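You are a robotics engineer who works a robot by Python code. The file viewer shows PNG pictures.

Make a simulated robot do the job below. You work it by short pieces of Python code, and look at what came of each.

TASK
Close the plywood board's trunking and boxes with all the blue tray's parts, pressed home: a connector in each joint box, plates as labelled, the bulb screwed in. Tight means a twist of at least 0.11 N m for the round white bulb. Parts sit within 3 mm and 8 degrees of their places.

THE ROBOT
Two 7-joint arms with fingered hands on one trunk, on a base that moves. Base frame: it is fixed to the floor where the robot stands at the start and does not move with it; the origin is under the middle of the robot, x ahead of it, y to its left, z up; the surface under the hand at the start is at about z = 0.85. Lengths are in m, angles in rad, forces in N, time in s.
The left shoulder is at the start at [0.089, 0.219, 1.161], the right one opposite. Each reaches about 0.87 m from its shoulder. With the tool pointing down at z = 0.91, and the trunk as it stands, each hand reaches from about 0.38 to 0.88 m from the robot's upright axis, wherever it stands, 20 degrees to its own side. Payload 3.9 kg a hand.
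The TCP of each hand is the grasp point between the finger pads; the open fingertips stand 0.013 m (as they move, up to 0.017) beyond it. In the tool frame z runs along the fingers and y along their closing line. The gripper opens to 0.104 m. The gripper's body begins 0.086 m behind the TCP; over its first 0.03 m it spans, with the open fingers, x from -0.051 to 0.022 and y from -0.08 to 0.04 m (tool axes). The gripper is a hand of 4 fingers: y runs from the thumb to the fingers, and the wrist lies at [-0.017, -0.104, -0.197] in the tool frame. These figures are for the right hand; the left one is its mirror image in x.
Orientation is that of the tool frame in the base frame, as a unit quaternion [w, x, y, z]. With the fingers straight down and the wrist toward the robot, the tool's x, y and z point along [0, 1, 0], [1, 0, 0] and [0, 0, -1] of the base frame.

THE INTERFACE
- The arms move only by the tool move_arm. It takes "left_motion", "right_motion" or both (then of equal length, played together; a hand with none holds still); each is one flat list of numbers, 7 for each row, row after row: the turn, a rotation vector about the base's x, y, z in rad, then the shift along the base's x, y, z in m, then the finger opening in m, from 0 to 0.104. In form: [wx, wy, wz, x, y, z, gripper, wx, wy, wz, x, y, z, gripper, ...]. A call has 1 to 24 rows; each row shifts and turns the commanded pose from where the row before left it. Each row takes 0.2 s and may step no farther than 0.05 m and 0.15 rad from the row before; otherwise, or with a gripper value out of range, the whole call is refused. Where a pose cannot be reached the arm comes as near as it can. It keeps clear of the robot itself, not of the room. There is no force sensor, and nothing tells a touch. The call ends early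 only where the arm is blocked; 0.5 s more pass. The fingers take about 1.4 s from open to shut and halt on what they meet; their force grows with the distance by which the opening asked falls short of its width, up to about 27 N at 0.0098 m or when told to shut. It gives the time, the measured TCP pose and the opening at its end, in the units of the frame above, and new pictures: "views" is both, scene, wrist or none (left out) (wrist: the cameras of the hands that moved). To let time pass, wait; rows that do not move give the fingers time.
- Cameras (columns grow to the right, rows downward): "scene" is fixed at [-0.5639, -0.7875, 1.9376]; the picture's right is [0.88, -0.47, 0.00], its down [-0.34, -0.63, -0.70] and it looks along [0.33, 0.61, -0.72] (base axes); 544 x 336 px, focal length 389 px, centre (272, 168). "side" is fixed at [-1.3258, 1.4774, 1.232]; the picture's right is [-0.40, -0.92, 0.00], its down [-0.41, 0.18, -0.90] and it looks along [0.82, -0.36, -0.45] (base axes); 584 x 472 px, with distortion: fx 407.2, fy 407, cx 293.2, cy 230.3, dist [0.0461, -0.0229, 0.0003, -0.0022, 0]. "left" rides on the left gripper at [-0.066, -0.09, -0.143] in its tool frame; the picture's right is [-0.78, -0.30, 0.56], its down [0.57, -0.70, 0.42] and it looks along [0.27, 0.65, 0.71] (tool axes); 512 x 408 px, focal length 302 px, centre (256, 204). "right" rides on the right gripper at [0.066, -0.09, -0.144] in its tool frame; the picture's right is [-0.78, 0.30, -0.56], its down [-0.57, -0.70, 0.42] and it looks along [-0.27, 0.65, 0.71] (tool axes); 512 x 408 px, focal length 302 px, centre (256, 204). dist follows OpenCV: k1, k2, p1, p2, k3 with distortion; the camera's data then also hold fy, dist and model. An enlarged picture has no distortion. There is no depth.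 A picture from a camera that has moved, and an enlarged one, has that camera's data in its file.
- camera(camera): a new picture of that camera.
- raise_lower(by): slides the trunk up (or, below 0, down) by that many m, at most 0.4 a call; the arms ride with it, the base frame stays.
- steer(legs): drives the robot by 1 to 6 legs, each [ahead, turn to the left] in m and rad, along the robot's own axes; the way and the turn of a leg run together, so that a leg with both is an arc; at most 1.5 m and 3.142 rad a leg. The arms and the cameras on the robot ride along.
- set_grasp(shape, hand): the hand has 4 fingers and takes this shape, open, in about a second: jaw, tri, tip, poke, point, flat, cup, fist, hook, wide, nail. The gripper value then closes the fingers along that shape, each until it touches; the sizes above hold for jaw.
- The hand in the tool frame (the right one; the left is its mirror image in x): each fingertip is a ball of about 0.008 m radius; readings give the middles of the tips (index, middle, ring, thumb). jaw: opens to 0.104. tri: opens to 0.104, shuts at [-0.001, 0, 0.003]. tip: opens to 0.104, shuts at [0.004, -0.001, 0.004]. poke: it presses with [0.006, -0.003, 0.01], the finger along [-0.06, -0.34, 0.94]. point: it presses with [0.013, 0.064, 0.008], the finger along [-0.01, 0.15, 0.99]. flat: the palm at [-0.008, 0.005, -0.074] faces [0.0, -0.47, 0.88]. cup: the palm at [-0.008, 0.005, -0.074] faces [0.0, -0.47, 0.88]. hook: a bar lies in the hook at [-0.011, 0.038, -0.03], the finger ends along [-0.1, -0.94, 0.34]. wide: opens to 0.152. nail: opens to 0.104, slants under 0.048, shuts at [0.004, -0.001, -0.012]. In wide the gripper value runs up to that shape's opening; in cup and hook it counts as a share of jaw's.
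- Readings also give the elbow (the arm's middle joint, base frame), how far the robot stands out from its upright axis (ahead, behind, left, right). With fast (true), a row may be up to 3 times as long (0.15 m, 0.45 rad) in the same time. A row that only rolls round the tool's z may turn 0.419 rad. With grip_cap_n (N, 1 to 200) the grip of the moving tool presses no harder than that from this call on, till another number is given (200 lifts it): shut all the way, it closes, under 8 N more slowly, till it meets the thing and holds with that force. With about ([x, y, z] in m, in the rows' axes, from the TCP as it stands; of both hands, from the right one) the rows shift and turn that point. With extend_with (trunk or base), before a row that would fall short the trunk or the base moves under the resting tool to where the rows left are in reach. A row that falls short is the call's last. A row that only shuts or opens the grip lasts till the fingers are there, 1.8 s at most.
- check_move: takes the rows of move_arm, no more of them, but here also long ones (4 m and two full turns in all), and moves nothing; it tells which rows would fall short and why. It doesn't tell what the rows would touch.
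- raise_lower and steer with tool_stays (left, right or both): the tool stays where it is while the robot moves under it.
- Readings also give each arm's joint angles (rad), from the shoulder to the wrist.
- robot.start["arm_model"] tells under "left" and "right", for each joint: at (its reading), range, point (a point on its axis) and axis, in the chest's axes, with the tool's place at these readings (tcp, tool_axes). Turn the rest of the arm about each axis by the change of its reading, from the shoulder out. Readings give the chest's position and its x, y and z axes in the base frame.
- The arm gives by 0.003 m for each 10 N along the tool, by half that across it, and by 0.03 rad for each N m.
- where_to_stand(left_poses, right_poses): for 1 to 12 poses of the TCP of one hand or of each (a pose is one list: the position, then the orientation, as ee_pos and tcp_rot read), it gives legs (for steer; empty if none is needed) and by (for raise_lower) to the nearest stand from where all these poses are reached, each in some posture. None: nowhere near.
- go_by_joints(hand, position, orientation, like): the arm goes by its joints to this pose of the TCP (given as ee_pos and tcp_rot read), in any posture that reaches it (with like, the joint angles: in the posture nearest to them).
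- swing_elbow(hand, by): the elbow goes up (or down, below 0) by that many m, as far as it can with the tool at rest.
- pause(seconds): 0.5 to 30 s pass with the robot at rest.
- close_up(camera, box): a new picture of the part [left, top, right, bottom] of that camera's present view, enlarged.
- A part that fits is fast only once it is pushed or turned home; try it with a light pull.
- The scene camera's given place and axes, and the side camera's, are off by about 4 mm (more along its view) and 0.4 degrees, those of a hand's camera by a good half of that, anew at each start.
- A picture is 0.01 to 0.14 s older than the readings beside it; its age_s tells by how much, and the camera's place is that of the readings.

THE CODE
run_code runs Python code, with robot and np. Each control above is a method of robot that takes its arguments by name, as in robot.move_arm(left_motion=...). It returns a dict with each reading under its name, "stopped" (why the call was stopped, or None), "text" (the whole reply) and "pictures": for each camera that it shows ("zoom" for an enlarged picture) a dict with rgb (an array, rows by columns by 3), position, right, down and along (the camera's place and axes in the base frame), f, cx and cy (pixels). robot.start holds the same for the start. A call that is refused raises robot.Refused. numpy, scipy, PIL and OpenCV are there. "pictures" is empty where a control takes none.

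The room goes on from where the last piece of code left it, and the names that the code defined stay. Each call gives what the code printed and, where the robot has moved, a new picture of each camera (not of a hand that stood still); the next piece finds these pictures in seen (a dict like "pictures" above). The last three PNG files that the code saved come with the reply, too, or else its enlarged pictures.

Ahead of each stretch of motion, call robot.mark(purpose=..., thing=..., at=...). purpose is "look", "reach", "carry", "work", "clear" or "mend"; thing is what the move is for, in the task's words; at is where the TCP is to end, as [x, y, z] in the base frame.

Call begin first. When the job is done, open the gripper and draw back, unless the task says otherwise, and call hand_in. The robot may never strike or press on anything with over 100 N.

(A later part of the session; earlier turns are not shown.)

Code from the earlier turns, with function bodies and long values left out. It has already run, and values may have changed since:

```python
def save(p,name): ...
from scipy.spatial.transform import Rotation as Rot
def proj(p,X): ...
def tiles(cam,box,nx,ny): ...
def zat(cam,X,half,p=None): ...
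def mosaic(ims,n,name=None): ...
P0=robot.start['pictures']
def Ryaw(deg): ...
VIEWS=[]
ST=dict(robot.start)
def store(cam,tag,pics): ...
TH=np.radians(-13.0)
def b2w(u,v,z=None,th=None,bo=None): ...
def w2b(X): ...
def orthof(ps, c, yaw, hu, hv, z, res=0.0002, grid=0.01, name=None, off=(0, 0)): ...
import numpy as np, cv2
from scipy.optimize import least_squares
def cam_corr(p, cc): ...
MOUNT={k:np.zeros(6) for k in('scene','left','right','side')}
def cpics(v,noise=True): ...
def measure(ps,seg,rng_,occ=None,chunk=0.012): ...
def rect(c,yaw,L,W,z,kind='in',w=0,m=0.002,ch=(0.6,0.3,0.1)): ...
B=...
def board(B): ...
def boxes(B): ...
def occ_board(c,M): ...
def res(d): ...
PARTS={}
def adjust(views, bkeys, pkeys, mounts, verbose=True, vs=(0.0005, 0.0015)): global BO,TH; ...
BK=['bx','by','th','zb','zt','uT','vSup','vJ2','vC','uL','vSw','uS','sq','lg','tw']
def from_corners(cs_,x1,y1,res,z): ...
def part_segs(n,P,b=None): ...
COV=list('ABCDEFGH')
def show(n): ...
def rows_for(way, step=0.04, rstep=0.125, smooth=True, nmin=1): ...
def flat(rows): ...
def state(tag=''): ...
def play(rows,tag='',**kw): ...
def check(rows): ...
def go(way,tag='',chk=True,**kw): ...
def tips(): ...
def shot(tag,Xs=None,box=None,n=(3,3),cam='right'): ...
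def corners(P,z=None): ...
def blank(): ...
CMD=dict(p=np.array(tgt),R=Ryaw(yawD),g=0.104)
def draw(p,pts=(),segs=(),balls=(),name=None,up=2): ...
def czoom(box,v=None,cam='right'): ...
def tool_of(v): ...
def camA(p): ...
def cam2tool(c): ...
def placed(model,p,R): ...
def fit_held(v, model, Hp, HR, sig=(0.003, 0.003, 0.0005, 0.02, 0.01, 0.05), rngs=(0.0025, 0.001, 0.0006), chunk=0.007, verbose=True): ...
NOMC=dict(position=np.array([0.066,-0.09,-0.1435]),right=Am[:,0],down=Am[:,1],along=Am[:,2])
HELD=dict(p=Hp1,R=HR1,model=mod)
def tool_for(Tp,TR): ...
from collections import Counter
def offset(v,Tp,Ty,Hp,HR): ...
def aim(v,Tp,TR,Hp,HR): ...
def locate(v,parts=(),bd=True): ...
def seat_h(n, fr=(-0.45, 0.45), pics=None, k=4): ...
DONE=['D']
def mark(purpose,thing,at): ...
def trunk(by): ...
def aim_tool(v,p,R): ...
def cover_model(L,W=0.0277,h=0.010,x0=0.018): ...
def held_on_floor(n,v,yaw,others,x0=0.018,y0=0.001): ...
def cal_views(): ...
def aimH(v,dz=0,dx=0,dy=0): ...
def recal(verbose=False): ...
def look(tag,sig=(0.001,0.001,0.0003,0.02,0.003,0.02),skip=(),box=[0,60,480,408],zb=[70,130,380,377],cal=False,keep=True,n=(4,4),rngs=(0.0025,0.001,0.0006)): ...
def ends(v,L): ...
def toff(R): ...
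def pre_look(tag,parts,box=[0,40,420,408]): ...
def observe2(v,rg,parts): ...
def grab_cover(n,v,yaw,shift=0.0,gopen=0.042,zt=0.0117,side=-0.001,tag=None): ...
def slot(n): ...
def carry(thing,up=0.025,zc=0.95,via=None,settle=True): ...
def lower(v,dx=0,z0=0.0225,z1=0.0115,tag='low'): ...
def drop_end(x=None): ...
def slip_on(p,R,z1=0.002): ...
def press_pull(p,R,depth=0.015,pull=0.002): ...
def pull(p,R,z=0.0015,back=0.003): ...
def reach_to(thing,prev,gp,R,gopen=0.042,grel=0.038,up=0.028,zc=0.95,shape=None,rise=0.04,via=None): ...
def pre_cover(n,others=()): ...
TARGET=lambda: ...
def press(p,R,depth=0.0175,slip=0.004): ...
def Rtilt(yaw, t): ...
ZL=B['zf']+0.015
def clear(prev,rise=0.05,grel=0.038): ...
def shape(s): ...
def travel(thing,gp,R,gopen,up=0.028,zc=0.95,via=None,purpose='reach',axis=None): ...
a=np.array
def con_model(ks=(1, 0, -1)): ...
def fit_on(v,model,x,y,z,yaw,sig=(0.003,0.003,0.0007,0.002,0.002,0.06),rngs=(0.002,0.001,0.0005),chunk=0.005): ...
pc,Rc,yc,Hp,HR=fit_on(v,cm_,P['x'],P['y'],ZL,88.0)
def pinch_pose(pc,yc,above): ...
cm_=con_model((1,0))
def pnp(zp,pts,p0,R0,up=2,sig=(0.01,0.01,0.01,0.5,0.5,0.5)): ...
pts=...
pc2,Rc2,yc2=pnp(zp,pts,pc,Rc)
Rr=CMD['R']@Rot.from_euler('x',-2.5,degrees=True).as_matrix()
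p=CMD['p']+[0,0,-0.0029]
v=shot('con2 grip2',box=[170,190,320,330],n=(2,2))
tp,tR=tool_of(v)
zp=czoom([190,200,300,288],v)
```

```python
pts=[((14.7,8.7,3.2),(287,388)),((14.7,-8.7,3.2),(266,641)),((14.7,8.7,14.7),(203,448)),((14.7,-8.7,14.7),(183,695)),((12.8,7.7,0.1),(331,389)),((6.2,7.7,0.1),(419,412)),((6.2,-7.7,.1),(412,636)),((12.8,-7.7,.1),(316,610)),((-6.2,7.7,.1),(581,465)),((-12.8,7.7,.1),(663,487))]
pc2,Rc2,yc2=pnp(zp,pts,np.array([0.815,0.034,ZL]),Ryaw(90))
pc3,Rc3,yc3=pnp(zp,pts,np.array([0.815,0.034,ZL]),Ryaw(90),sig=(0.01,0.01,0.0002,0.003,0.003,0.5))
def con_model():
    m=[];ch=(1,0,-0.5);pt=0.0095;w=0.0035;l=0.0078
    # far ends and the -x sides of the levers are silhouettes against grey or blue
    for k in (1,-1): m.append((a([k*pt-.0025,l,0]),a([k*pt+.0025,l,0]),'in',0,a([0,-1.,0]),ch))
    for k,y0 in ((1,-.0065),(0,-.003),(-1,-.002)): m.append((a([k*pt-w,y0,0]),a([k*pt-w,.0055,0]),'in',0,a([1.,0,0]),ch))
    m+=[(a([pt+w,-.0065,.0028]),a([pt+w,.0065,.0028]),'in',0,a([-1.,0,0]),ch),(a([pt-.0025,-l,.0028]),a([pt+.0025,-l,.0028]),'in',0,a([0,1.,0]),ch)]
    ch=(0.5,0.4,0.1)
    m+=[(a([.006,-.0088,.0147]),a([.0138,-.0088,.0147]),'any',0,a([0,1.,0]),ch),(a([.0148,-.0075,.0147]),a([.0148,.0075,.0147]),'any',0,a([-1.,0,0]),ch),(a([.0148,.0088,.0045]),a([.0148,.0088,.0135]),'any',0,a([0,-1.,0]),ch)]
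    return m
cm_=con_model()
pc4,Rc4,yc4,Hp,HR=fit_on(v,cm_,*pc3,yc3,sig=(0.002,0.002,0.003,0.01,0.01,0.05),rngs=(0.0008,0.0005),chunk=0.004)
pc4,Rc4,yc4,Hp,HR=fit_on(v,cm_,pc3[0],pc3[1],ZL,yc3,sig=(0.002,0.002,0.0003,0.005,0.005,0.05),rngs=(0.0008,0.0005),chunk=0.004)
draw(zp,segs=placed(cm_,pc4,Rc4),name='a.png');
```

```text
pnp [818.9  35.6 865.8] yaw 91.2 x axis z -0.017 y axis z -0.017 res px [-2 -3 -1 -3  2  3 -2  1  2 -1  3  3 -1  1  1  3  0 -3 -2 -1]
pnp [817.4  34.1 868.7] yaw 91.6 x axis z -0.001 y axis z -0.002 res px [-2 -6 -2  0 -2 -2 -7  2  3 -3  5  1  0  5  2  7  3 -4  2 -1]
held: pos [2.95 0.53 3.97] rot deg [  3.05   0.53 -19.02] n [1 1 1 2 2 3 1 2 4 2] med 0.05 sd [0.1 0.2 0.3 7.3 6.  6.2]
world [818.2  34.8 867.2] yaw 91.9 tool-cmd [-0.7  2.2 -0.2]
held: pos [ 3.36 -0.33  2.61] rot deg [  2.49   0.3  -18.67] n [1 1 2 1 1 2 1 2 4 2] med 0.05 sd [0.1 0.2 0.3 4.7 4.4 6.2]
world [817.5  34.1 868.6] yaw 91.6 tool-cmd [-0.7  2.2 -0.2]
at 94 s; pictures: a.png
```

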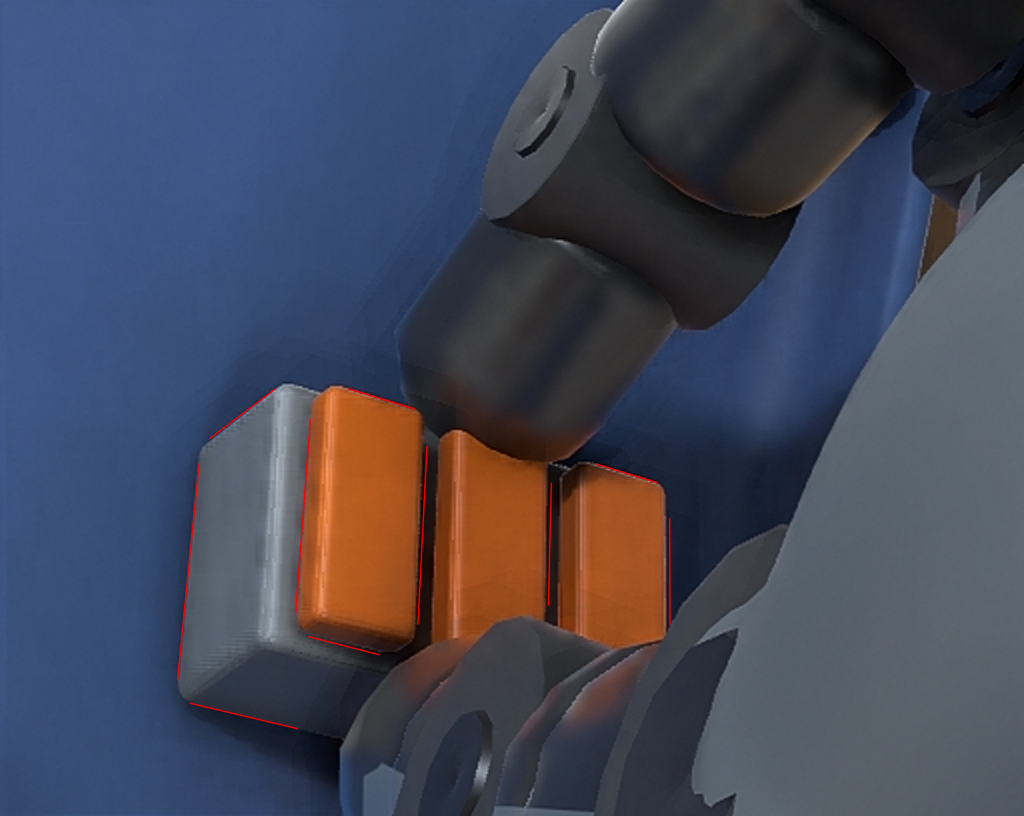

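```python
HELD.update(p=Hp,R=HR,model=cm_)
def conseat(k):
    u,v_=(0,0) if k==1 else (B['uT'],B['vJ2']); return b2w(u,v_,B['zb']-0.024+0.015),np.degrees(TH)
TARGET=lambda: conseat(2)
def carry(thing,up=0.025,zc=0.95,via=None,settle=False,gentle=False,step=0.04,lift=None,turn0=True):
    if settle: HELD['R']=Rot.from_rotvec([0.026,0,0]).as_matrix()@HELD['R']; HELD['p']=HELD['p']+[0,-0.0009,0]
    Tp,Ty=TARGET()[:2]; p,R=tool_for(Tp+[0,0,up],Ryaw(Ty)); p=p-toff(R)+[0,0,0.0003]; g=CMD['g']
    mark('carry',thing,p-[0,0,up])
    a=CMD['p']; d=(p-a)*[1,1,0]; d/=np.linalg.norm(d)
    lift=np.array([0,0,0.03]) if lift is None else lift
    way=[(a+lift,CMD['R'],g)]+([(np.r_[(a+lift)[:2]+d[:2]*0.06,zc],CMD['R'],g)] if turn0 else [])+(via or [])+[(np.r_[p[:2]-d[:2]*0.04,max(zc-0.005,p[2]+0.03)],R,g),(p,R,g)]
    for st in (step,0.043,0.046):
        rows=rows_for(way,step=st,rstep=0.125*st/0.04)
        if len(rows)<=24-2*gentle: break
    if gentle: rows=[(a+lift/np.linalg.norm(lift)*z,CMD['R'],g) for z in (0.004,0.011)]+rows
    t=check(rows+[(p-[0,0,up+0.015],R,g)])
    if 'short' in t: print(t); raise RuntimeError('short')
    return play(rows,'hover')
carry('connector',up=0.027,gentle=True)
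CS=(0.001,0.001,0.0003,0.05,0.05,0.05)
v=look('con2 hover',sig=CS,zb=[150,190,330,333],rngs=(0.0012,0.0006),cal=True); print(Counter(o[0] for o in v['obs'])); print(ST['right_fingertips'])
```

```text
hover t=98.8 tcp [ 547.6 -484.6  912.7] err mm [-3.3  1.   2.3] mrad [ 3. -2. -2.] gap 12.4 cz 1.276 q [-0.8   0.24  1.02  1.88  0.52 -1.01  0.46] 
located with 4 edges, view noise [ 0.9  0.   0.2  0.   0.8 -0.1]
mount [ 1.   1.9  0.8 -1.2 -1.1  0.2] view [ 0.6  0.   0.2 -0.   0.6 -0. ]
held: pos [ 3.94 -0.5   2.63] rot deg [ 1.950e+00  1.000e-02 -1.714e+01] n [0 0 0 0 0 1 1 1 2 1] med 0.02 sd [ 0.1  0.2  0.3 12.7 12.4 17.9]
part - seat (x along, y across, up) mm [ 0.87 -4.29 27.9 ] turn deg [-0.57 -0.39 -1.62]  tool-cmd [-2.   1.9  0.7] [-1.2 -1.2 -1.6]
Counter({'J22': 2, 'J20': 1, 'J23': 1})
[[0.0076, 0.013, 0.0036], [-0.0108, -0.0012, -0.0574], [-0.0302, -0.0042, -0.0644], [-0.0001, -0.0141, 0.0037]]
at 99 s; pictures: scene, right, side, a.png
```

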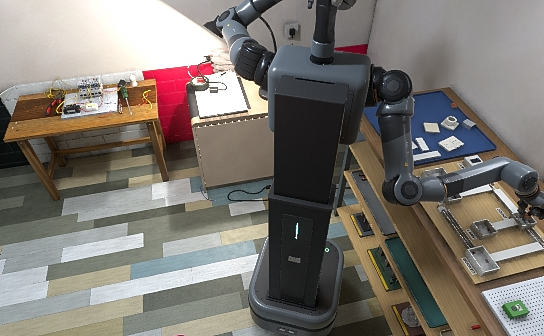

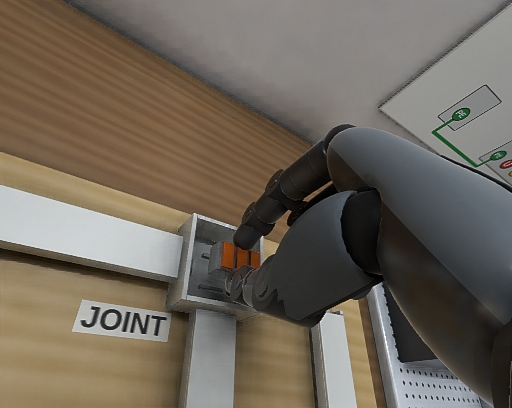

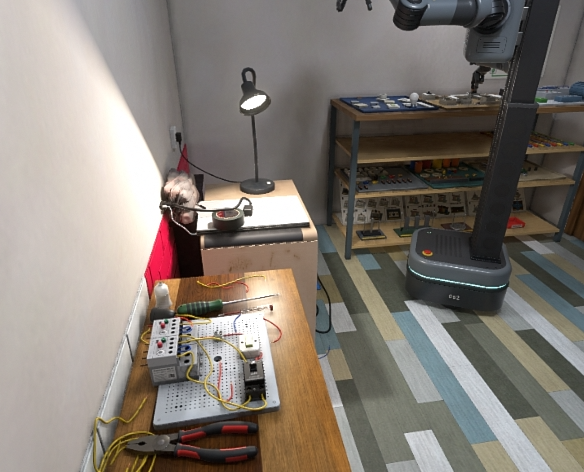

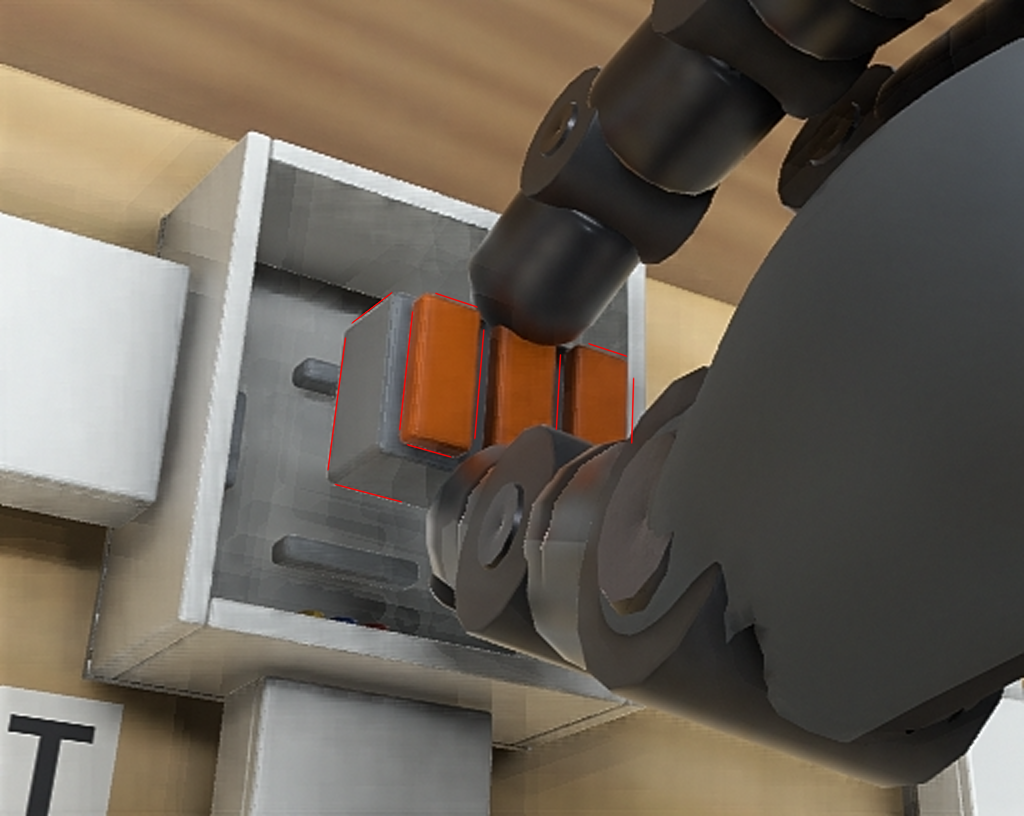

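```python
print(ST['chest position'],ST['robot x, y, heading'])
WOFF=np.array([-0.002,0.002,0])
def toff(R): return WOFF
def observe(v,rng_,bd=True,parts=()):
    ps=cpics(v);O=[];c=ps[0]['position']
    if bd:
        for k,s in board(B).items():
            if k in v.get('skip',()) or k[:-1] in v.get('skip',()): continue
            near=np.linalg.norm((s[0]+s[1])/2-c)<0.26 and k[0]!='t'
            for o in measure(ps,s,rng_,occ_board,0.009 if near else 0.02): O.append((k,)+o)
    for n in parts:
        for k,s in part_segs(n,PARTS[n]).items():
            if k in v.get('skip',()): continue
            if '_b' in k:
                dd=c-s[0]
                if -dd@s[4]<0.3*dd[2]: continue
            for o in measure(ps,s,rng_,None,0.02): O.append((k,)+o)
    v['obs']=O; return O
# seated covers as landmarks
def seat_part(n):
    Tp,Ty,_=slot(n); PARTS['s'+n]=dict(x=Tp[0],y=Tp[1],yaw=np.radians(Ty+90),L=PARTS[n]['L'],W=0.0277,z=Tp[2])
_ps=part_segs
def part_segs(n,P,b=None):
    if n[0]=='s' and len(n)==2:
        r=rect((P['x'],P['y']),P['yaw'],P['L']-0.02,P['W'],P['z'],'in',0,0.006,(0.1,0.2,0.7)); return {n+'_2':r[2],n+'_3':r[3]}
    return _ps(n,P,b)
for n in DONE: seat_part(n)
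SEATED=['s'+n for n in DONE]
vs=store('scene','seated1',tiles('scene',[410,160,544,280],2,3)); vs['skip']=['t'+k for k in DONE]
observe(vs,0.0015,True,SEATED); print(Counter(o[0] for o in vs['obs'] if o[0][0]=='s'))
observe(v,0.0015,True,SEATED); print(Counter(o[0] for o in v['obs']))
PK=[(n,k) for n in COV for k in('x','y','yaw','L')]
def recal(verbose=False):
    n0=cam_corr(NOMC,[MOUNT['right']]); A0=camA(n0)
    pc=A0.T@(HELD['p']-n0['position']); Rc=A0.T@HELD['R']
    adjust(cal_views(),BK+['zf','zc'],PK+[(n,k) for n in SEATED for k in('x','y','yaw')],['scene','right','left'],verbose=verbose)
    n1=cam_corr(NOMC,[MOUNT['right']]); A1=camA(n1); HELD.update(p=n1['position']+A1@pc,R=A1@Rc)
recal(); print(v['d']*1e3)
for n in SEATED: print(n,np.round((w2b([PARTS[n]['x'],PARTS[n]['y']])-w2b(slot(n[1])[0]))*1e3,2),round(np.degrees(PARTS[n]['yaw'])-90-slot(n[1])[1],2))
HELD['model']=[s[:5]+((1,0,-1),) if i<7 else s for i,s in enumerate(cm_)]
Hp,HR=fit_held(v,HELD['model'],HELD['p'],HELD['R'],sig=CS,rngs=(0.0012,0.0006),chunk=0.004); offset(v,*TARGET(),Hp,HR)
mosaic([orthof(cpics(v),conseat(2)[0],TH,0.03,0.03,B['zb']-z,0.00012,0.005) for z in (0.0205,0.024)],2,'a.png');
```

```text
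[0.0002, -0.0007, 1.2763] [-0.0002, 0.0011, 0.836]
Counter({'sB_3': 7, 'sB_2': 6, 'sD_2': 3, 'sA_2': 3, 'sC_2': 3, 'sC_3': 2, 'sD_3': 1})
Counter({'J22': 5, 'sD_3': 4, 'J20': 3, 'sD_2': 3, 'J23': 2, 'sB_2': 2, 'sB_3': 2, 'sC_2': 1, 'sC_3': 1})
[ 0.89467133 -0.01885611 -0.44738676 -0.19473355  0.3920731   0.89890114]
sD [0.12 0.11] 0.25
sB [0.01 0.11] 0.12
sA [-0.06  0.21] 0.03
sC [-0.02  0.03] 0.27
held: pos [ 3.87 -0.63  2.54] rot deg [  3.34   0.46 -16.4 ] n [1 1 0 0 0 1 1 1 4 2] med 0.06 sd [ 0.1  0.2  0.3 13.1 11.3  9.2]
part - seat (x along, y across, up) mm [ 1.1  -4.8  28.41] turn deg [ 0.71  0.33 -2.39]  tool-cmd [-2.3  2.1  1.2] [-0.6 -1.6 -2.3]
at 99 s; pictures: a.png
```

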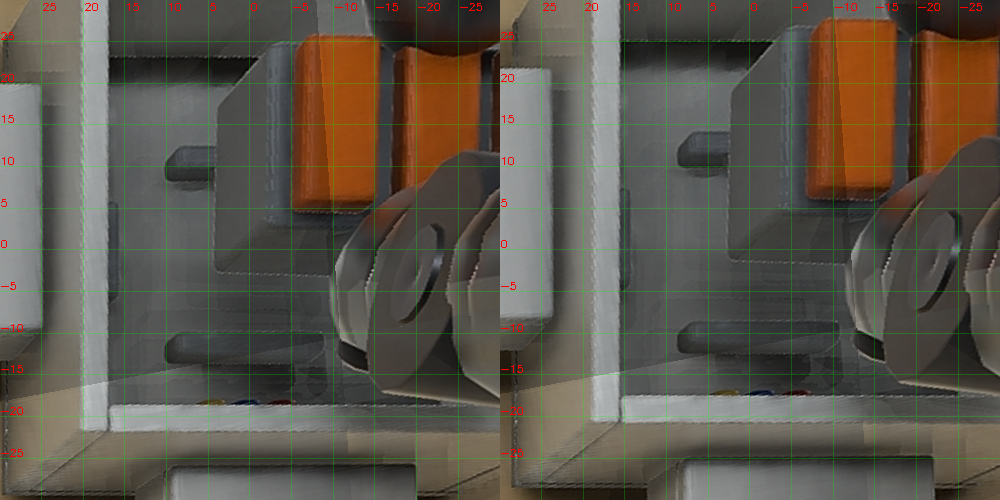

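```python
vg=[x for x in VIEWS if x['tag']=='con2 grip2'][0]
def tune(vg,model,Hp,HR,rg=0.0009):
    ps=cpics(vg);tp,tR=tool_of(vg);out=[];offs=[]
    for s,sw in zip(model,placed(model,tp+tR@Hp,tR@HR)):
        o=measure(ps,sw,rg,None,0.004); d=np.median([q[1] for q in o]) if o else 0; offs.append(round(d*1e3,2) if o else None)
        out.append((s[0]+s[4]*d,s[1]+s[4]*d)+s[2:])
    print('edge offsets',offs); return out
m0=HELD['model']
_,_,_,Hp0,HR0=fit_on(vg,m0,pc3[0],pc3[1],ZL,yc3,sig=(0.002,0.002,0.0002,0.003,0.003,0.05),rngs=(0.001,0.001),chunk=0.004)
tune(vg,m0,Hp0,HR0)
```

```text
held: pos [ 3.28 -0.29  2.45] rot deg [  2.4    0.35 -18.68] n [1 1 2 1 2 3 0 2 3 2] med 0.07 sd [0.1 0.1 0.2 3.  2.9 7.4]
world [817.6  34.1 868.7] yaw 91.6 tool-cmd [269.9 518.9 -39.2]
edge offsets [np.float64(-0.02), np.float64(0.04), np.float64(0.33), np.float64(0.34), np.float64(0.3), np.float64(0.14), np.float64(0.3), np.float64(0.04), np.float64(0.02), np.float64(0.09)]
at 99 s; pictures: none, as the robot has not moved
```

```python
m1=tune(vg,m0,Hp0+HR0@np.array([0.00012,0.00006,0]),HR0); HELD['model']=m1
Hp,HR=fit_held(v,m1,HELD['p'],HELD['R'],sig=(0.001,0.001,0.0003,0.02,0.03,0.05),rngs=(0.0012,0.0006),chunk=0.004); HELD.update(p=Hp,R=HR); offset(v,*TARGET(),Hp,HR)
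p,R=aimH(v); g=0.0
play([(p+[0,0,z],R,g) for z in (0.027,0.024,0.019,0.015,0.0125)],'low')
def look(tag,sig=(0.001,0.001,0.0003,0.02,0.003,0.02),skip=(),box=[0,60,480,408],zb=[70,130,380,377],cal=False,keep=True,n=(4,4),rngs=(0.0025,0.001,0.0006),chunk=0.007):
    v=shot(tag,box=box,n=n); v['skip']=list(skip)+['t'+k for k in DONE]+[k for k in DONE]
    locate(v,parts=[s for s in SEATED if s not in skip])
    if cal: recal(); print('mount',np.round(MOUNT['right']*1e3,1),'view',np.round(v['d']*1e3,1))
    Hp,HR=fit_held(v,HELD['model'],HELD['p'],HELD['R'],sig=sig,rngs=rngs,chunk=chunk)
    if keep: HELD.update(p=Hp,R=HR)
    Tp,Ty=TARGET()[:2]
    offset(v,Tp,Ty,Hp,HR); tp,tR=tool_of(v)
    draw(czoom(zb,v),segs=placed(HELD['model'],tp+tR@Hp,tR@HR),name='a.png')
    return v
CS=(0.001,0.001,0.0003,0.02,0.03,0.05)
v=look('con2 low',sig=CS,zb=[160,190,310,310],rngs=(0.0012,0.0006),chunk=0.004); print(ST['right_fingertips'])
mosaic([zat('scene',conseat(2)[0],14,P0['scene']),zat('side',conseat(2)[0],12,P0['side'])],2,'b.png');
```

```text
edge offsets [np.float64(0.04), np.float64(0.09), np.float64(0.23), np.float64(0.25), np.float64(0.22), np.float64(0.24), np.float64(0.25), np.float64(-0.02), np.float64(0.15), np.float64(0.28)]
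held: pos [ 3.97 -0.63  2.8 ] rot deg [  1.52   1.09 -17.06] n [0 1 2 2 2 3 1 2 4 1] med 0.06 sd [0.1 0.2 0.2 9.7 7.3 7.1]
part - seat (x along, y across, up) mm [ 1.19 -4.76 28.15] turn deg [-1.18  0.63 -1.71]  tool-cmd [-2.3  2.1  1.2] [-0.6 -1.6 -2.3]
low t=100.0 tcp [ 552.6 -486.6  896. ] err mm [-2.9  1.3  1.2] mrad [-1.  4. -3.] gap 12.4 cz 1.276 q [-0.79  0.27  1.    1.83  0.52 -1.    0.43] 
located with 19 edges, view noise [ 0.2 -0.2 -0.3 -0.3  0.1  2. ]
held: pos [ 3.83 -0.45  3.17] rot deg [  2.23   0.63 -17.06] n [1 1 3 2 2 3 1 2 4 2] med 0.04 sd [0.1 0.2 0.2 8.9 6.5 6.1]
part - seat (x along, y across, up) mm [ 0.33  0.8  11.72] turn deg [ 0.93 -0.36 -0.12]  tool-cmd [-1.5  2.5  0.8] [-0.1  1.3 -4.1]
[[0.0076, 0.013, 0.0036], [-0.0108, -0.0012, -0.0574], [-0.0302, -0.0042, -0.0644], [-0.0001, -0.0141, 0.0037]]
at 100 s; pictures: scene, right, side, a.png, b.png
```

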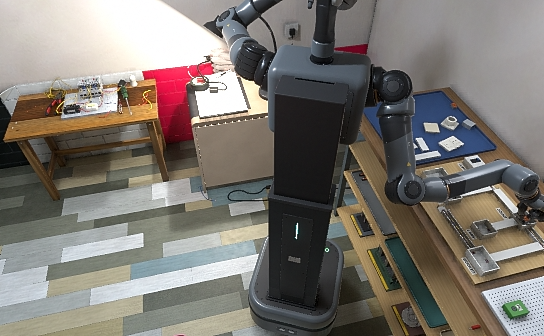

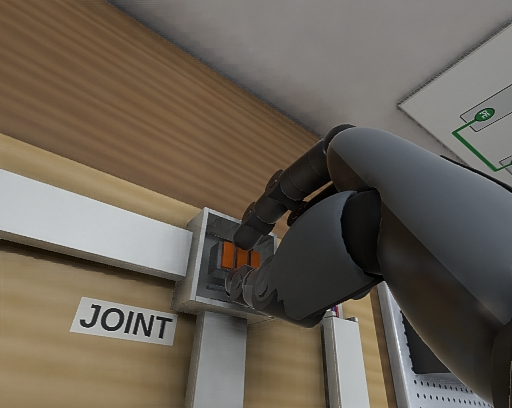

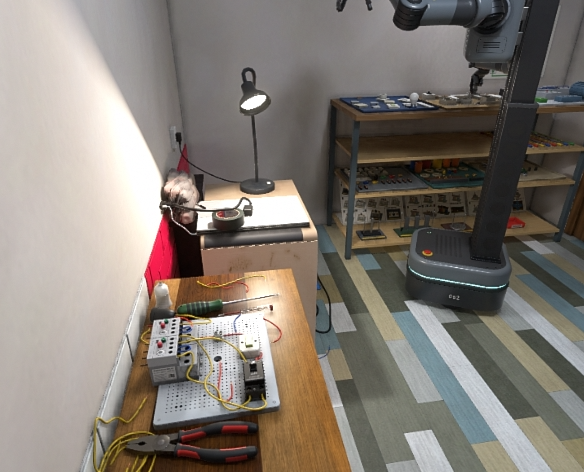

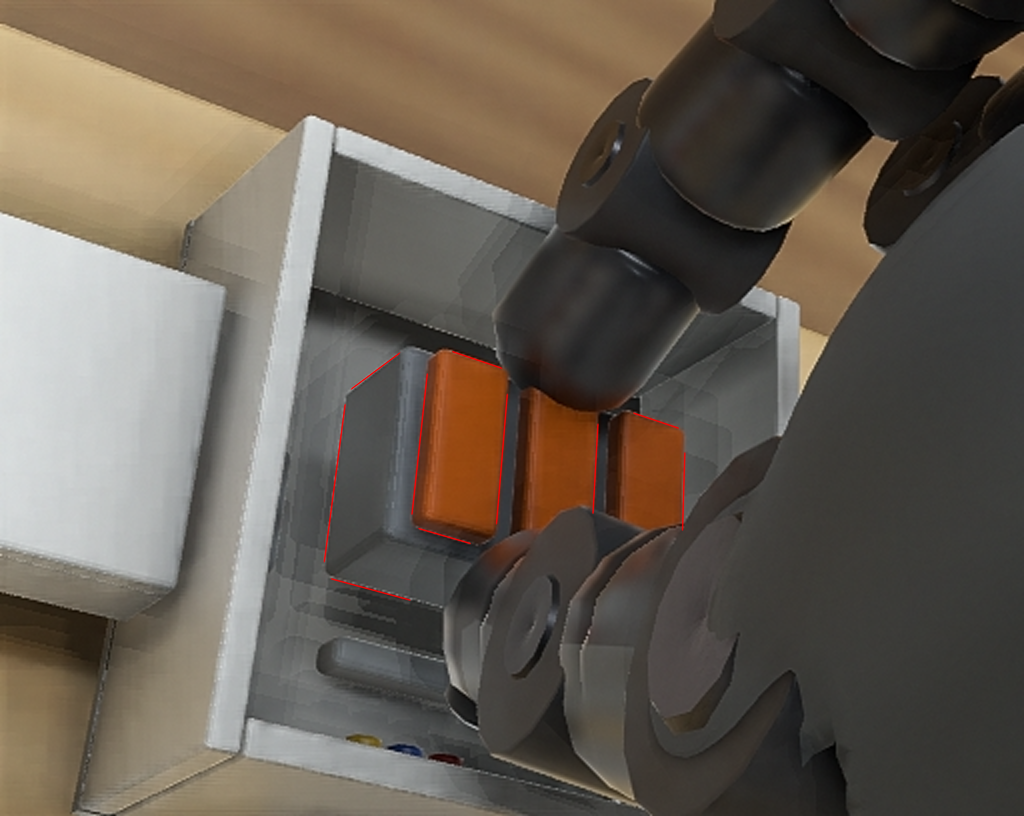

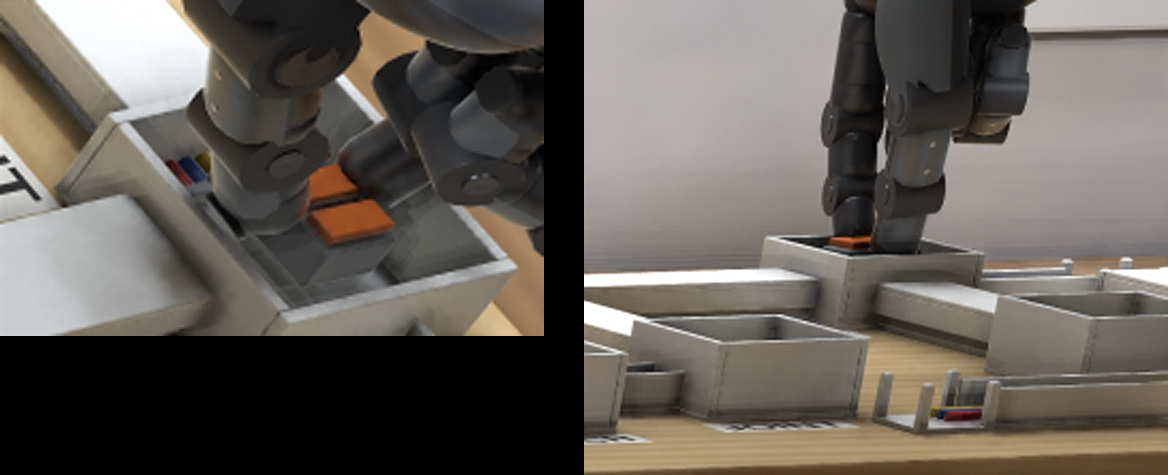

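```python
p,R=aimH(v)
play([(p+[0,0,z],R,g) for z in (0.0105,0.009)],'low2')
v=look('con2 low2',sig=CS,zb=[160,190,310,310],rngs=(0.0012,0.0006),chunk=0.004); print(ST['right_fingertips'])
mosaic([zat('scene',conseat(2)[0],14,P0['scene']),zat('side',conseat(2)[0],12,P0['side'])],2,'b.png');
```

```text
low2 t=100.8 tcp [ 553.1 -487.1  893.3] err mm [-1.5  0.9  1.3] mrad [ 2. -0. -6.] gap 12.4 cz 1.276 q [-0.78  0.25  1.    1.82  0.52 -0.97  0.42] 
located with 19 edges, view noise [ 1.5 -0.5 -0.7  0.5  0.8  0.7]
held: pos [ 3.78 -0.33  3.34] rot deg [  2.45   0.6  -17.05] n [1 1 3 2 1 3 1 2 4 2] med 0.03 sd [0.1 0.2 0.2 9.  6.8 6.2]
part - seat (x along, y across, up) mm [-0.07  0.16  8.35] turn deg [ 0.17  0.16 -0.2 ]  tool-cmd [-1.5  2.5  0.3] [ 2.5 -0.4 -7.3]
[[0.0076, 0.013, 0.0036], [-0.0108, -0.0012, -0.0574], [-0.0302, -0.0042, -0.0644], [-0.0001, -0.0141, 0.0037]]
at 101 s; pictures: scene, right, side, a.png, b.png
```

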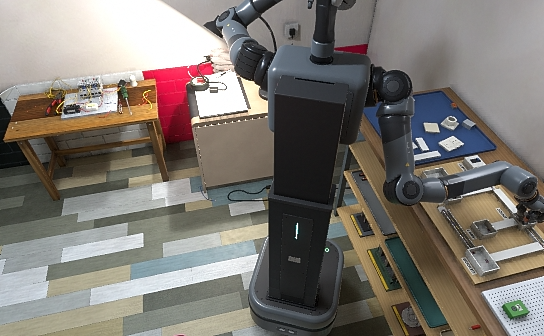

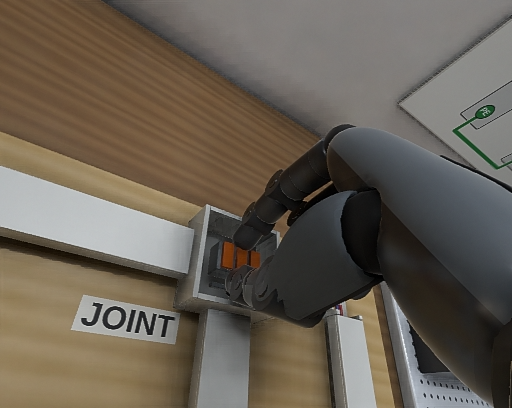

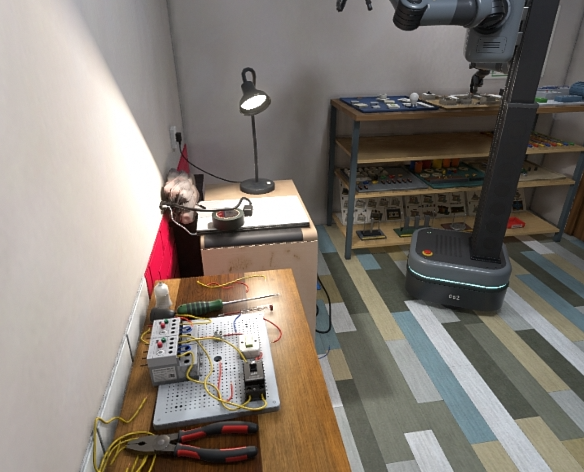

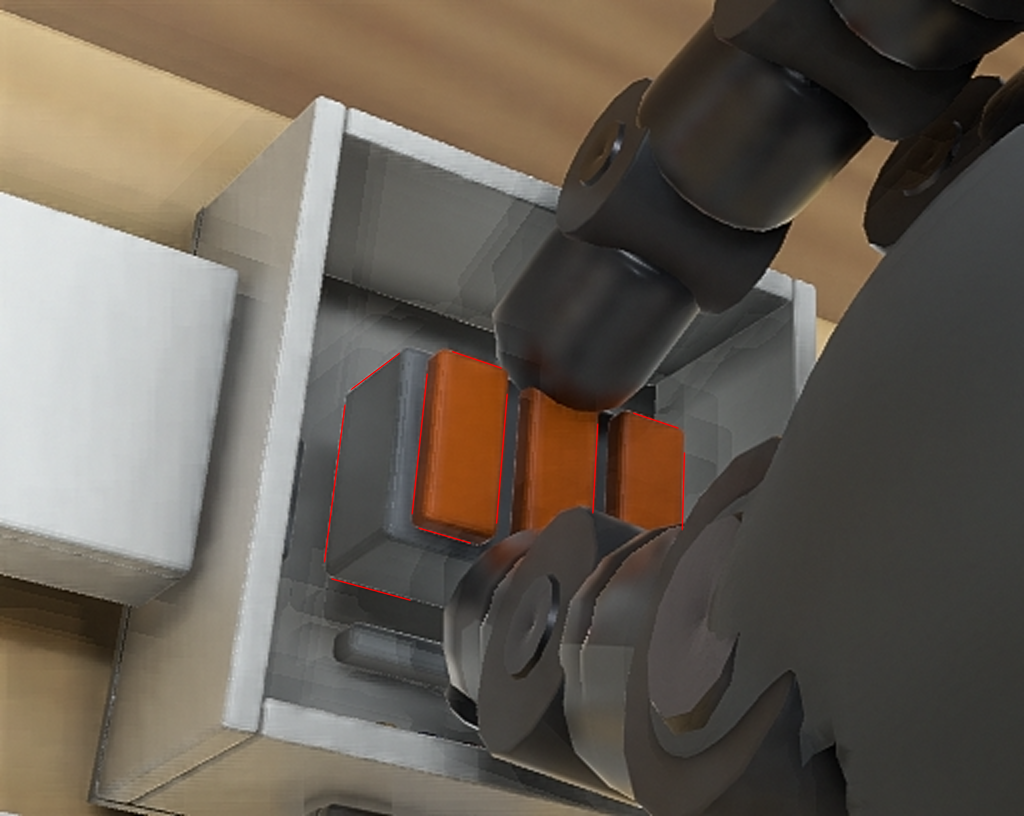

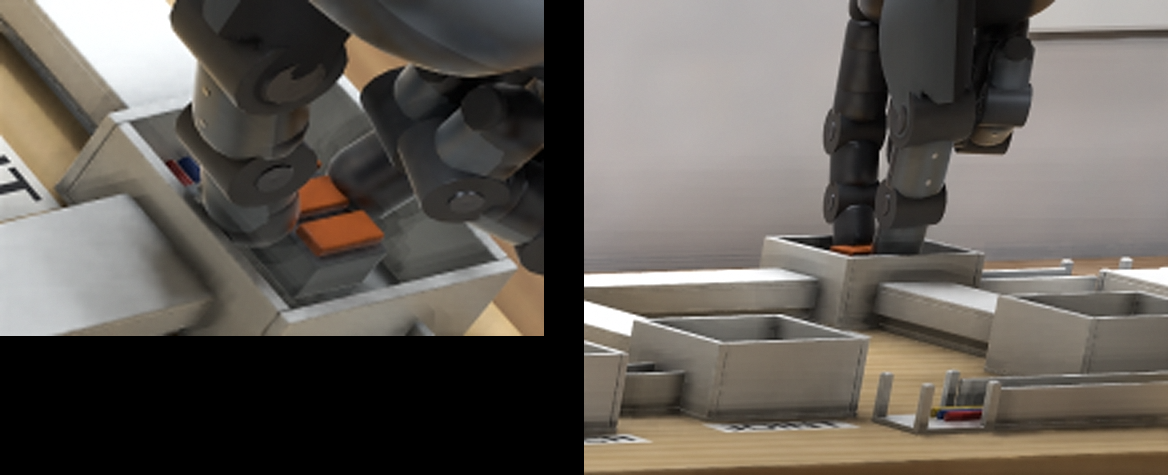

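```python
play([(CMD['p'],CMD['R'],0.0168)],'release'); print(ST['right_fingertips'])
def look_free(tag,model,Tp,Ty,sig=(0.002,0.002,0.002,0.1,0.1,0.1),zb=[160,210,310,330],skip=(),rngs=(0.0015,0.001,0.0006),chunk=0.004,dz=0):
    v=shot(tag,box=[0,60,480,408],n=(4,4)); v['skip']=list(skip)+['t'+k for k in DONE]; locate(v,parts=SEATED)
    tp,tR=tool_of(v); Hp,HR=fit_held(v,model,tR.T@(Tp+[0,0,dz]-tp),tR.T@Ryaw(Ty),sig=sig,rngs=rngs,chunk=chunk)
    pw,Rw=offset(v,Tp,Ty,Hp,HR); draw(czoom(zb,v),segs=placed(model,pw,Rw),name='a.png'); return v,pw,Rw
v,pw,Rw=look_free('con2 in',m1,*conseat(2))
mosaic([zat('scene',conseat(2)[0],14,P0['scene']),zat('side',conseat(2)[0],12,P0['side'])],2,'b.png');
```

```text
release t=101.8 tcp [ 553.2 -487.1  893.5] err mm [-1.4  0.9  1.5] mrad [ 2. -0. -6.] gap 15.3 cz 1.276 q [-0.78  0.25  1.    1.82  0.52 -0.97  0.42] 
[[0.0082, 0.0148, 0.0041], [-0.0108, -0.0012, -0.0574], [-0.0302, -0.0042, -0.0644], [-0.0002, -0.0144, 0.0026]]
located with 20 edges, view noise [ 1.5 -0.6 -0.6  0.7  0.8  0.7]
held: pos [ 3.47 -0.53 12.19] rot deg [  1.92   4.75 -17.26] n [0 0 0 0 0 0 0 2 4 1] med 0.01 sd [ 0.4  0.9  1.6 51.7 46.8 24.1]
part - seat (x along, y across, up) mm [-0.37  0.3  -0.32] turn deg [-0.98  4.16  0.11]  tool-cmd [-1.4  2.5  0.5] [ 2.3 -0.4 -7.1]
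at 102 s; pictures: scene, right, side, a.png, b.png
```

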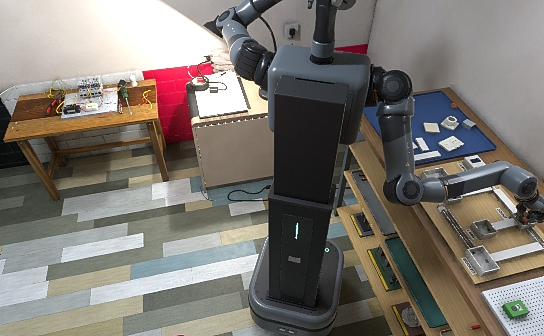

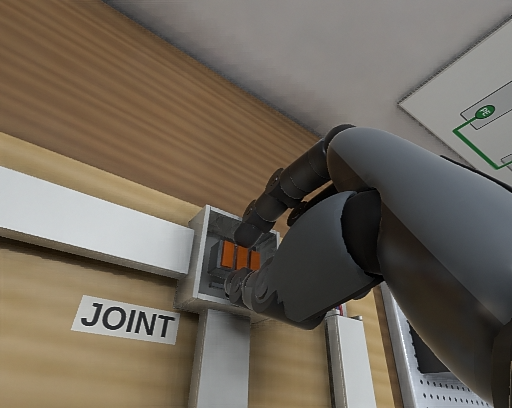

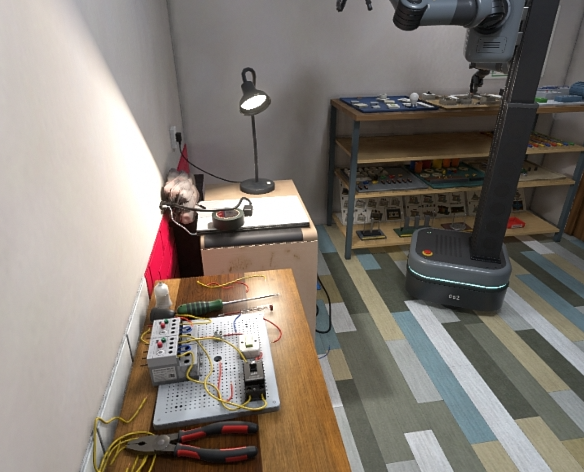

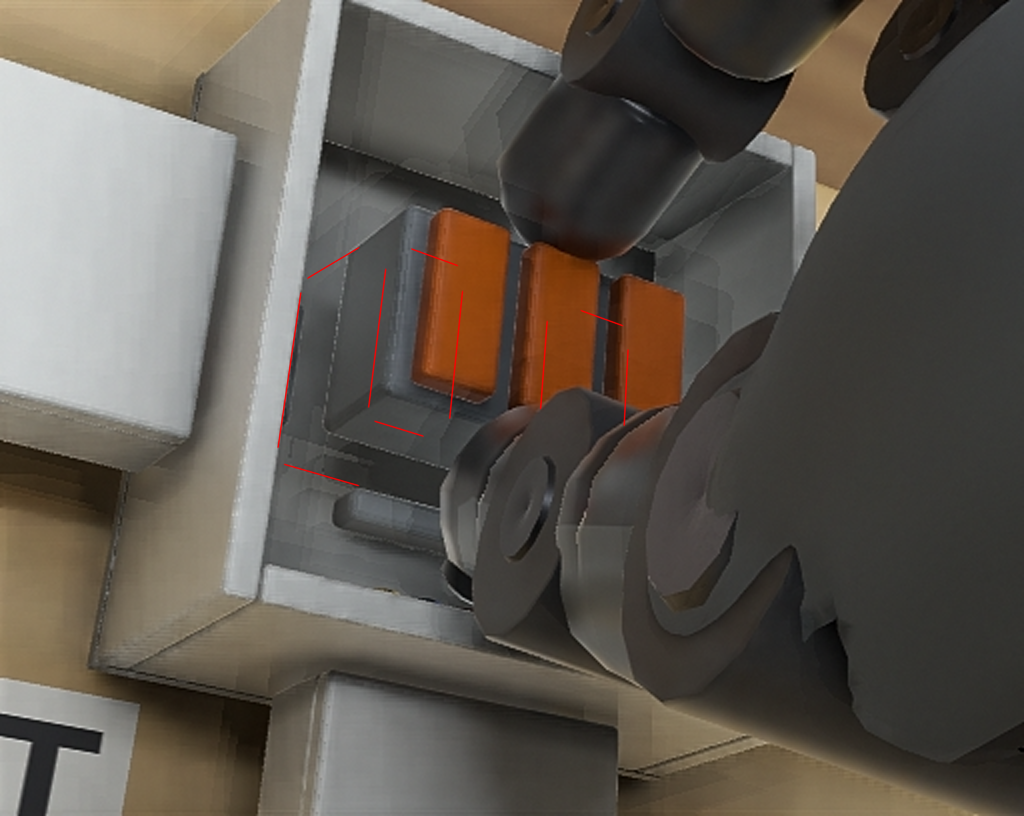

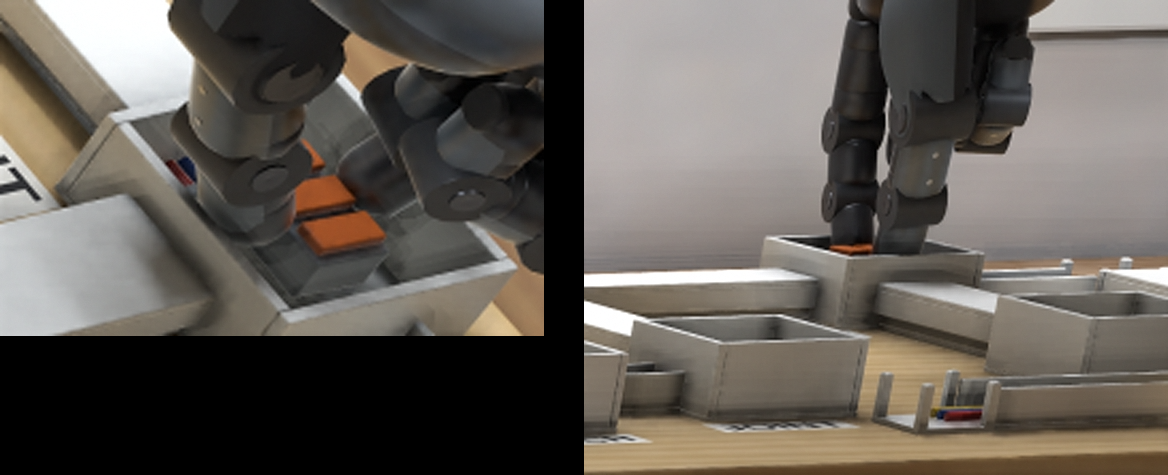

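```python
play([(CMD['p'],CMD['R'],0.020)],'release'); print(ST['right_fingertips'])
v,pw,Rw=look_free('con2 in',m1,*conseat(2))
mosaic([zat('scene',conseat(2)[0],14,P0['scene']),zat('side',conseat(2)[0],12,P0['side'])],2,'b.png');
```

```text
release t=102.5 tcp [ 553.2 -487.4  893.8] err mm [-1.4  0.6  1.8] mrad [ 2. -0. -6.] gap 20.7 cz 1.276 q [-0.78  0.25  1.    1.82  0.52 -0.97  0.42] 
[[0.0082, 0.0159, 0.0037], [-0.0108, -0.0012, -0.0574], [-0.0302, -0.0042, -0.0644], [0.0004, -0.0164, 0.0016]]
located with 19 edges, view noise [ 1.5 -0.6 -0.6  0.7  0.7  0.6]
held: pos [ 3.82 -1.6  11.15] rot deg [  8.16   5.58 -14.68] n [0 1 1 0 0 0 0 1 4 1] med 0.01 sd [ 0.3  0.5  1.  41.8 23.9 19.2]
part - seat (x along, y across, up) mm [ 0.05 -0.55  1.02] turn deg [ 5.03  5.96 -2.42]  tool-cmd [-1.3  2.3  0.8] [ 2.2 -0.5 -6.9]
at 103 s; pictures: scene, right, side, a.png, b.png
```

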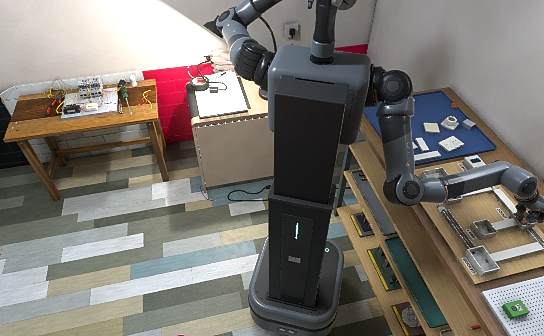

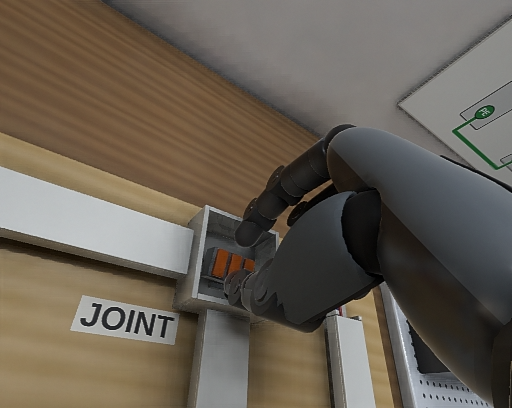

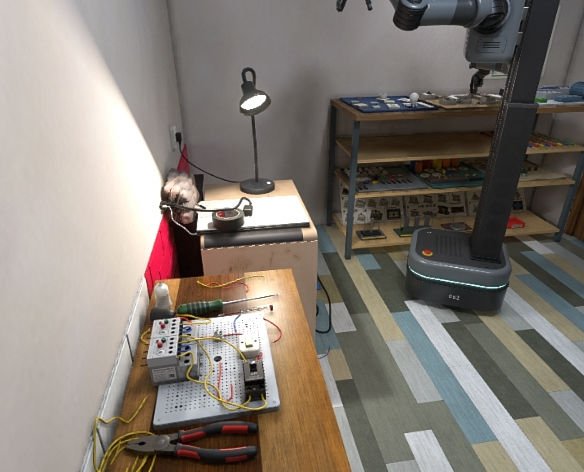

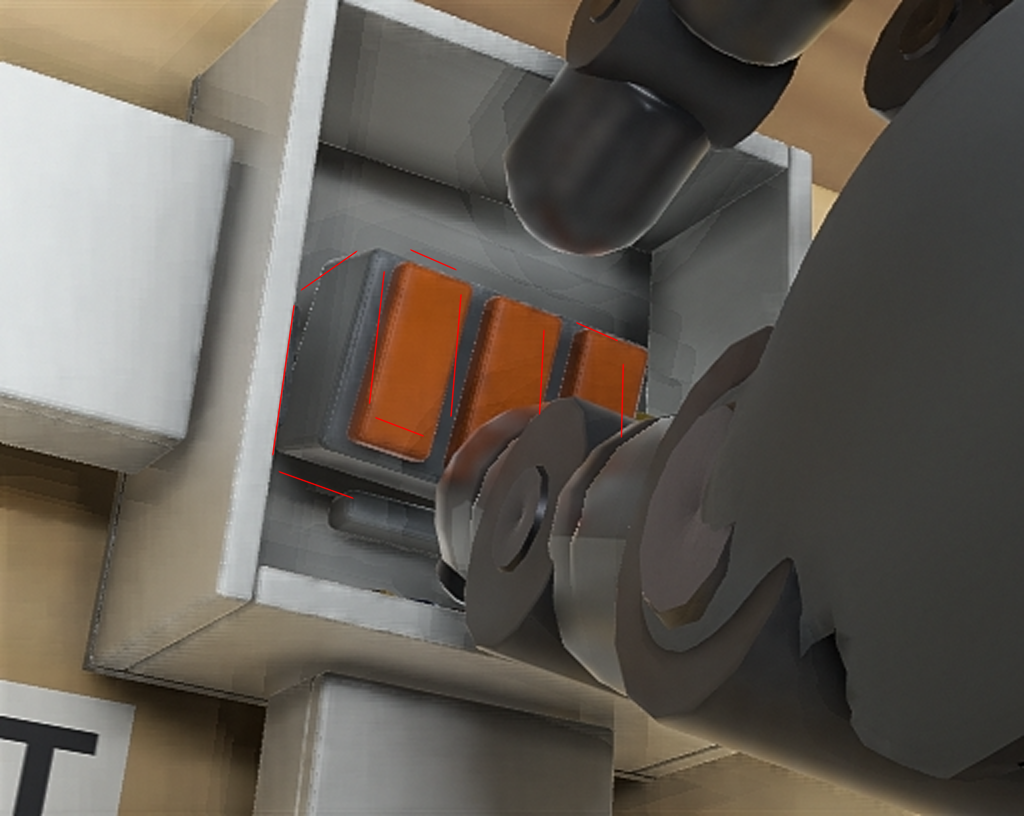

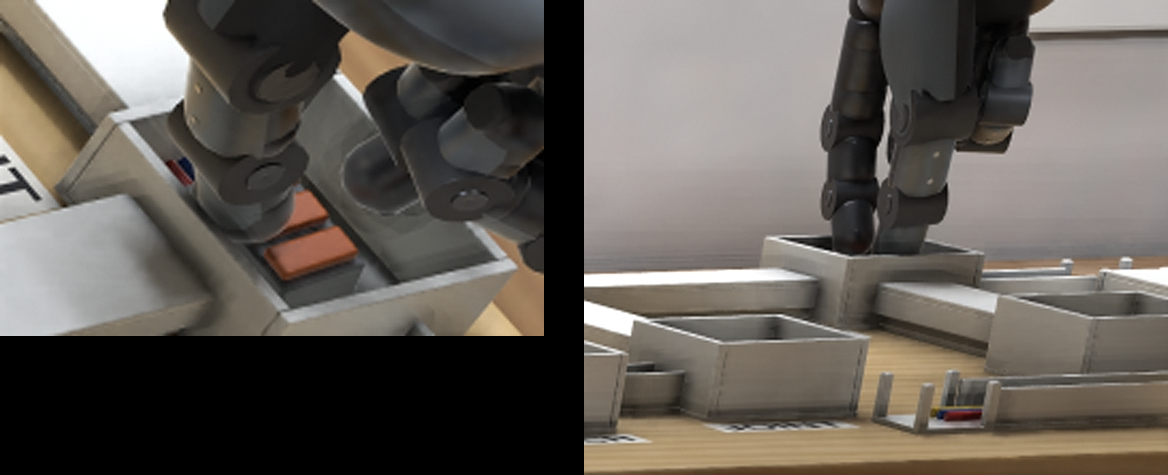

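```python
def pnp2(obs,p0,R0,sig=(0.01,0.01,0.01,0.5,0.5,0.5)):
    def f(x):
        R=Rot.from_rotvec(x[3:]).as_matrix()@R0; o=[]
        for zp,pts,up in obs:
            X=np.array([q[0] for q in pts])*1e-3; U=np.array([q[1] for q in pts])/up
            o.append(((proj(zp,p0+x[:3]+X@R.T)-U)/1.5).ravel())
        return np.r_[np.concatenate(o),x/np.array(sig)]
    s=least_squares(f,np.zeros(6),x_scale=0.001); print('res',np.round(s.fun[:-6]*1.5,1))
    return p0+s.x[:3],Rot.from_rotvec(s.x[3:]).as_matrix()@R0
zp=czoom([160,210,310,330],v); zs=cam_corr(zat('scene',conseat(2)[0],14,P0['scene']),[MOUNT['scene']])
pts=[((14.5,8.5,3.3),(376,252)),((14.5,-8.5,3.3),(324,441)),((14.5,8.5,14.5),(326,263)),((14.5,-8.5,14.5),(279,450)),((12.7,7.5,0.1),(409,265)),((6.3,7.5,0.1),(470,284)),((6.3,-7.5,.1),(428,453)),((12.7,-7.5,.1),(363,432)),((-6.3,7.5,.1),(590,332)),((-12.7,7.5,.1),(646,349))]
pts2=[((-6.3,7.5,.1),(333,226)),((-12.7,7.5,.1),(354,249)),((-12.7,-7.5,.1),(288,274)),((-6.3,-7.5,.1),(266,252))]
Tp,Ty=conseat(2)
pw,Rw=pnp2([(zp,pts,2),(zs,pts2,1)],Tp,Ryaw(Ty))
tp,tR=tool_of(v); pw,Rw=offset(v,Tp,Ty,tR.T@(pw-tp),tR.T@Rw)
def bottom(pw,Rw,Tp,Ty):
    TR=Ryaw(Ty); F=np.c_[TR[:,0],TR[:,1],[0,0,1]]
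    for sx in (1,-1):
        for sy in (1,-1): print((sx,sy),np.round(F.T@(pw+Rw@np.array([sx*.015,sy*.009,.015])-Tp+[0,0,.015])*1e3,1),end=' ')
    print()
bottom(pw,Rw,Tp,Ty)
draw(zp,segs=placed(m1,pw,Rw),name='a.png');
```

```text
res [ 0.5  0.   0.   0.4 -0.1  1.  -2.7 -2.  -0.7  0.3  0.1  2.2 -0.5  1.4
 -0.8  1.4 -0.9 -0.3 -0.2  1.6  4.2  0.1  3.2  1.5 -0.8 -0.8  1.4 -3.2]
part - seat (x along, y across, up) mm [ 0.31 -2.57  1.37] turn deg [-14.97  -0.14  -2.51]  tool-cmd [-1.3  2.3  0.8] [ 2.2 -0.5 -6.9]
(1, 1) [14.8 10.6  4.3] (1, -1) [15.6 -6.7 -0.4] (-1, 1) [-15.2   9.3   4.2] (-1, -1) [-14.4  -8.   -0.5]
at 103 s; pictures: a.png
```

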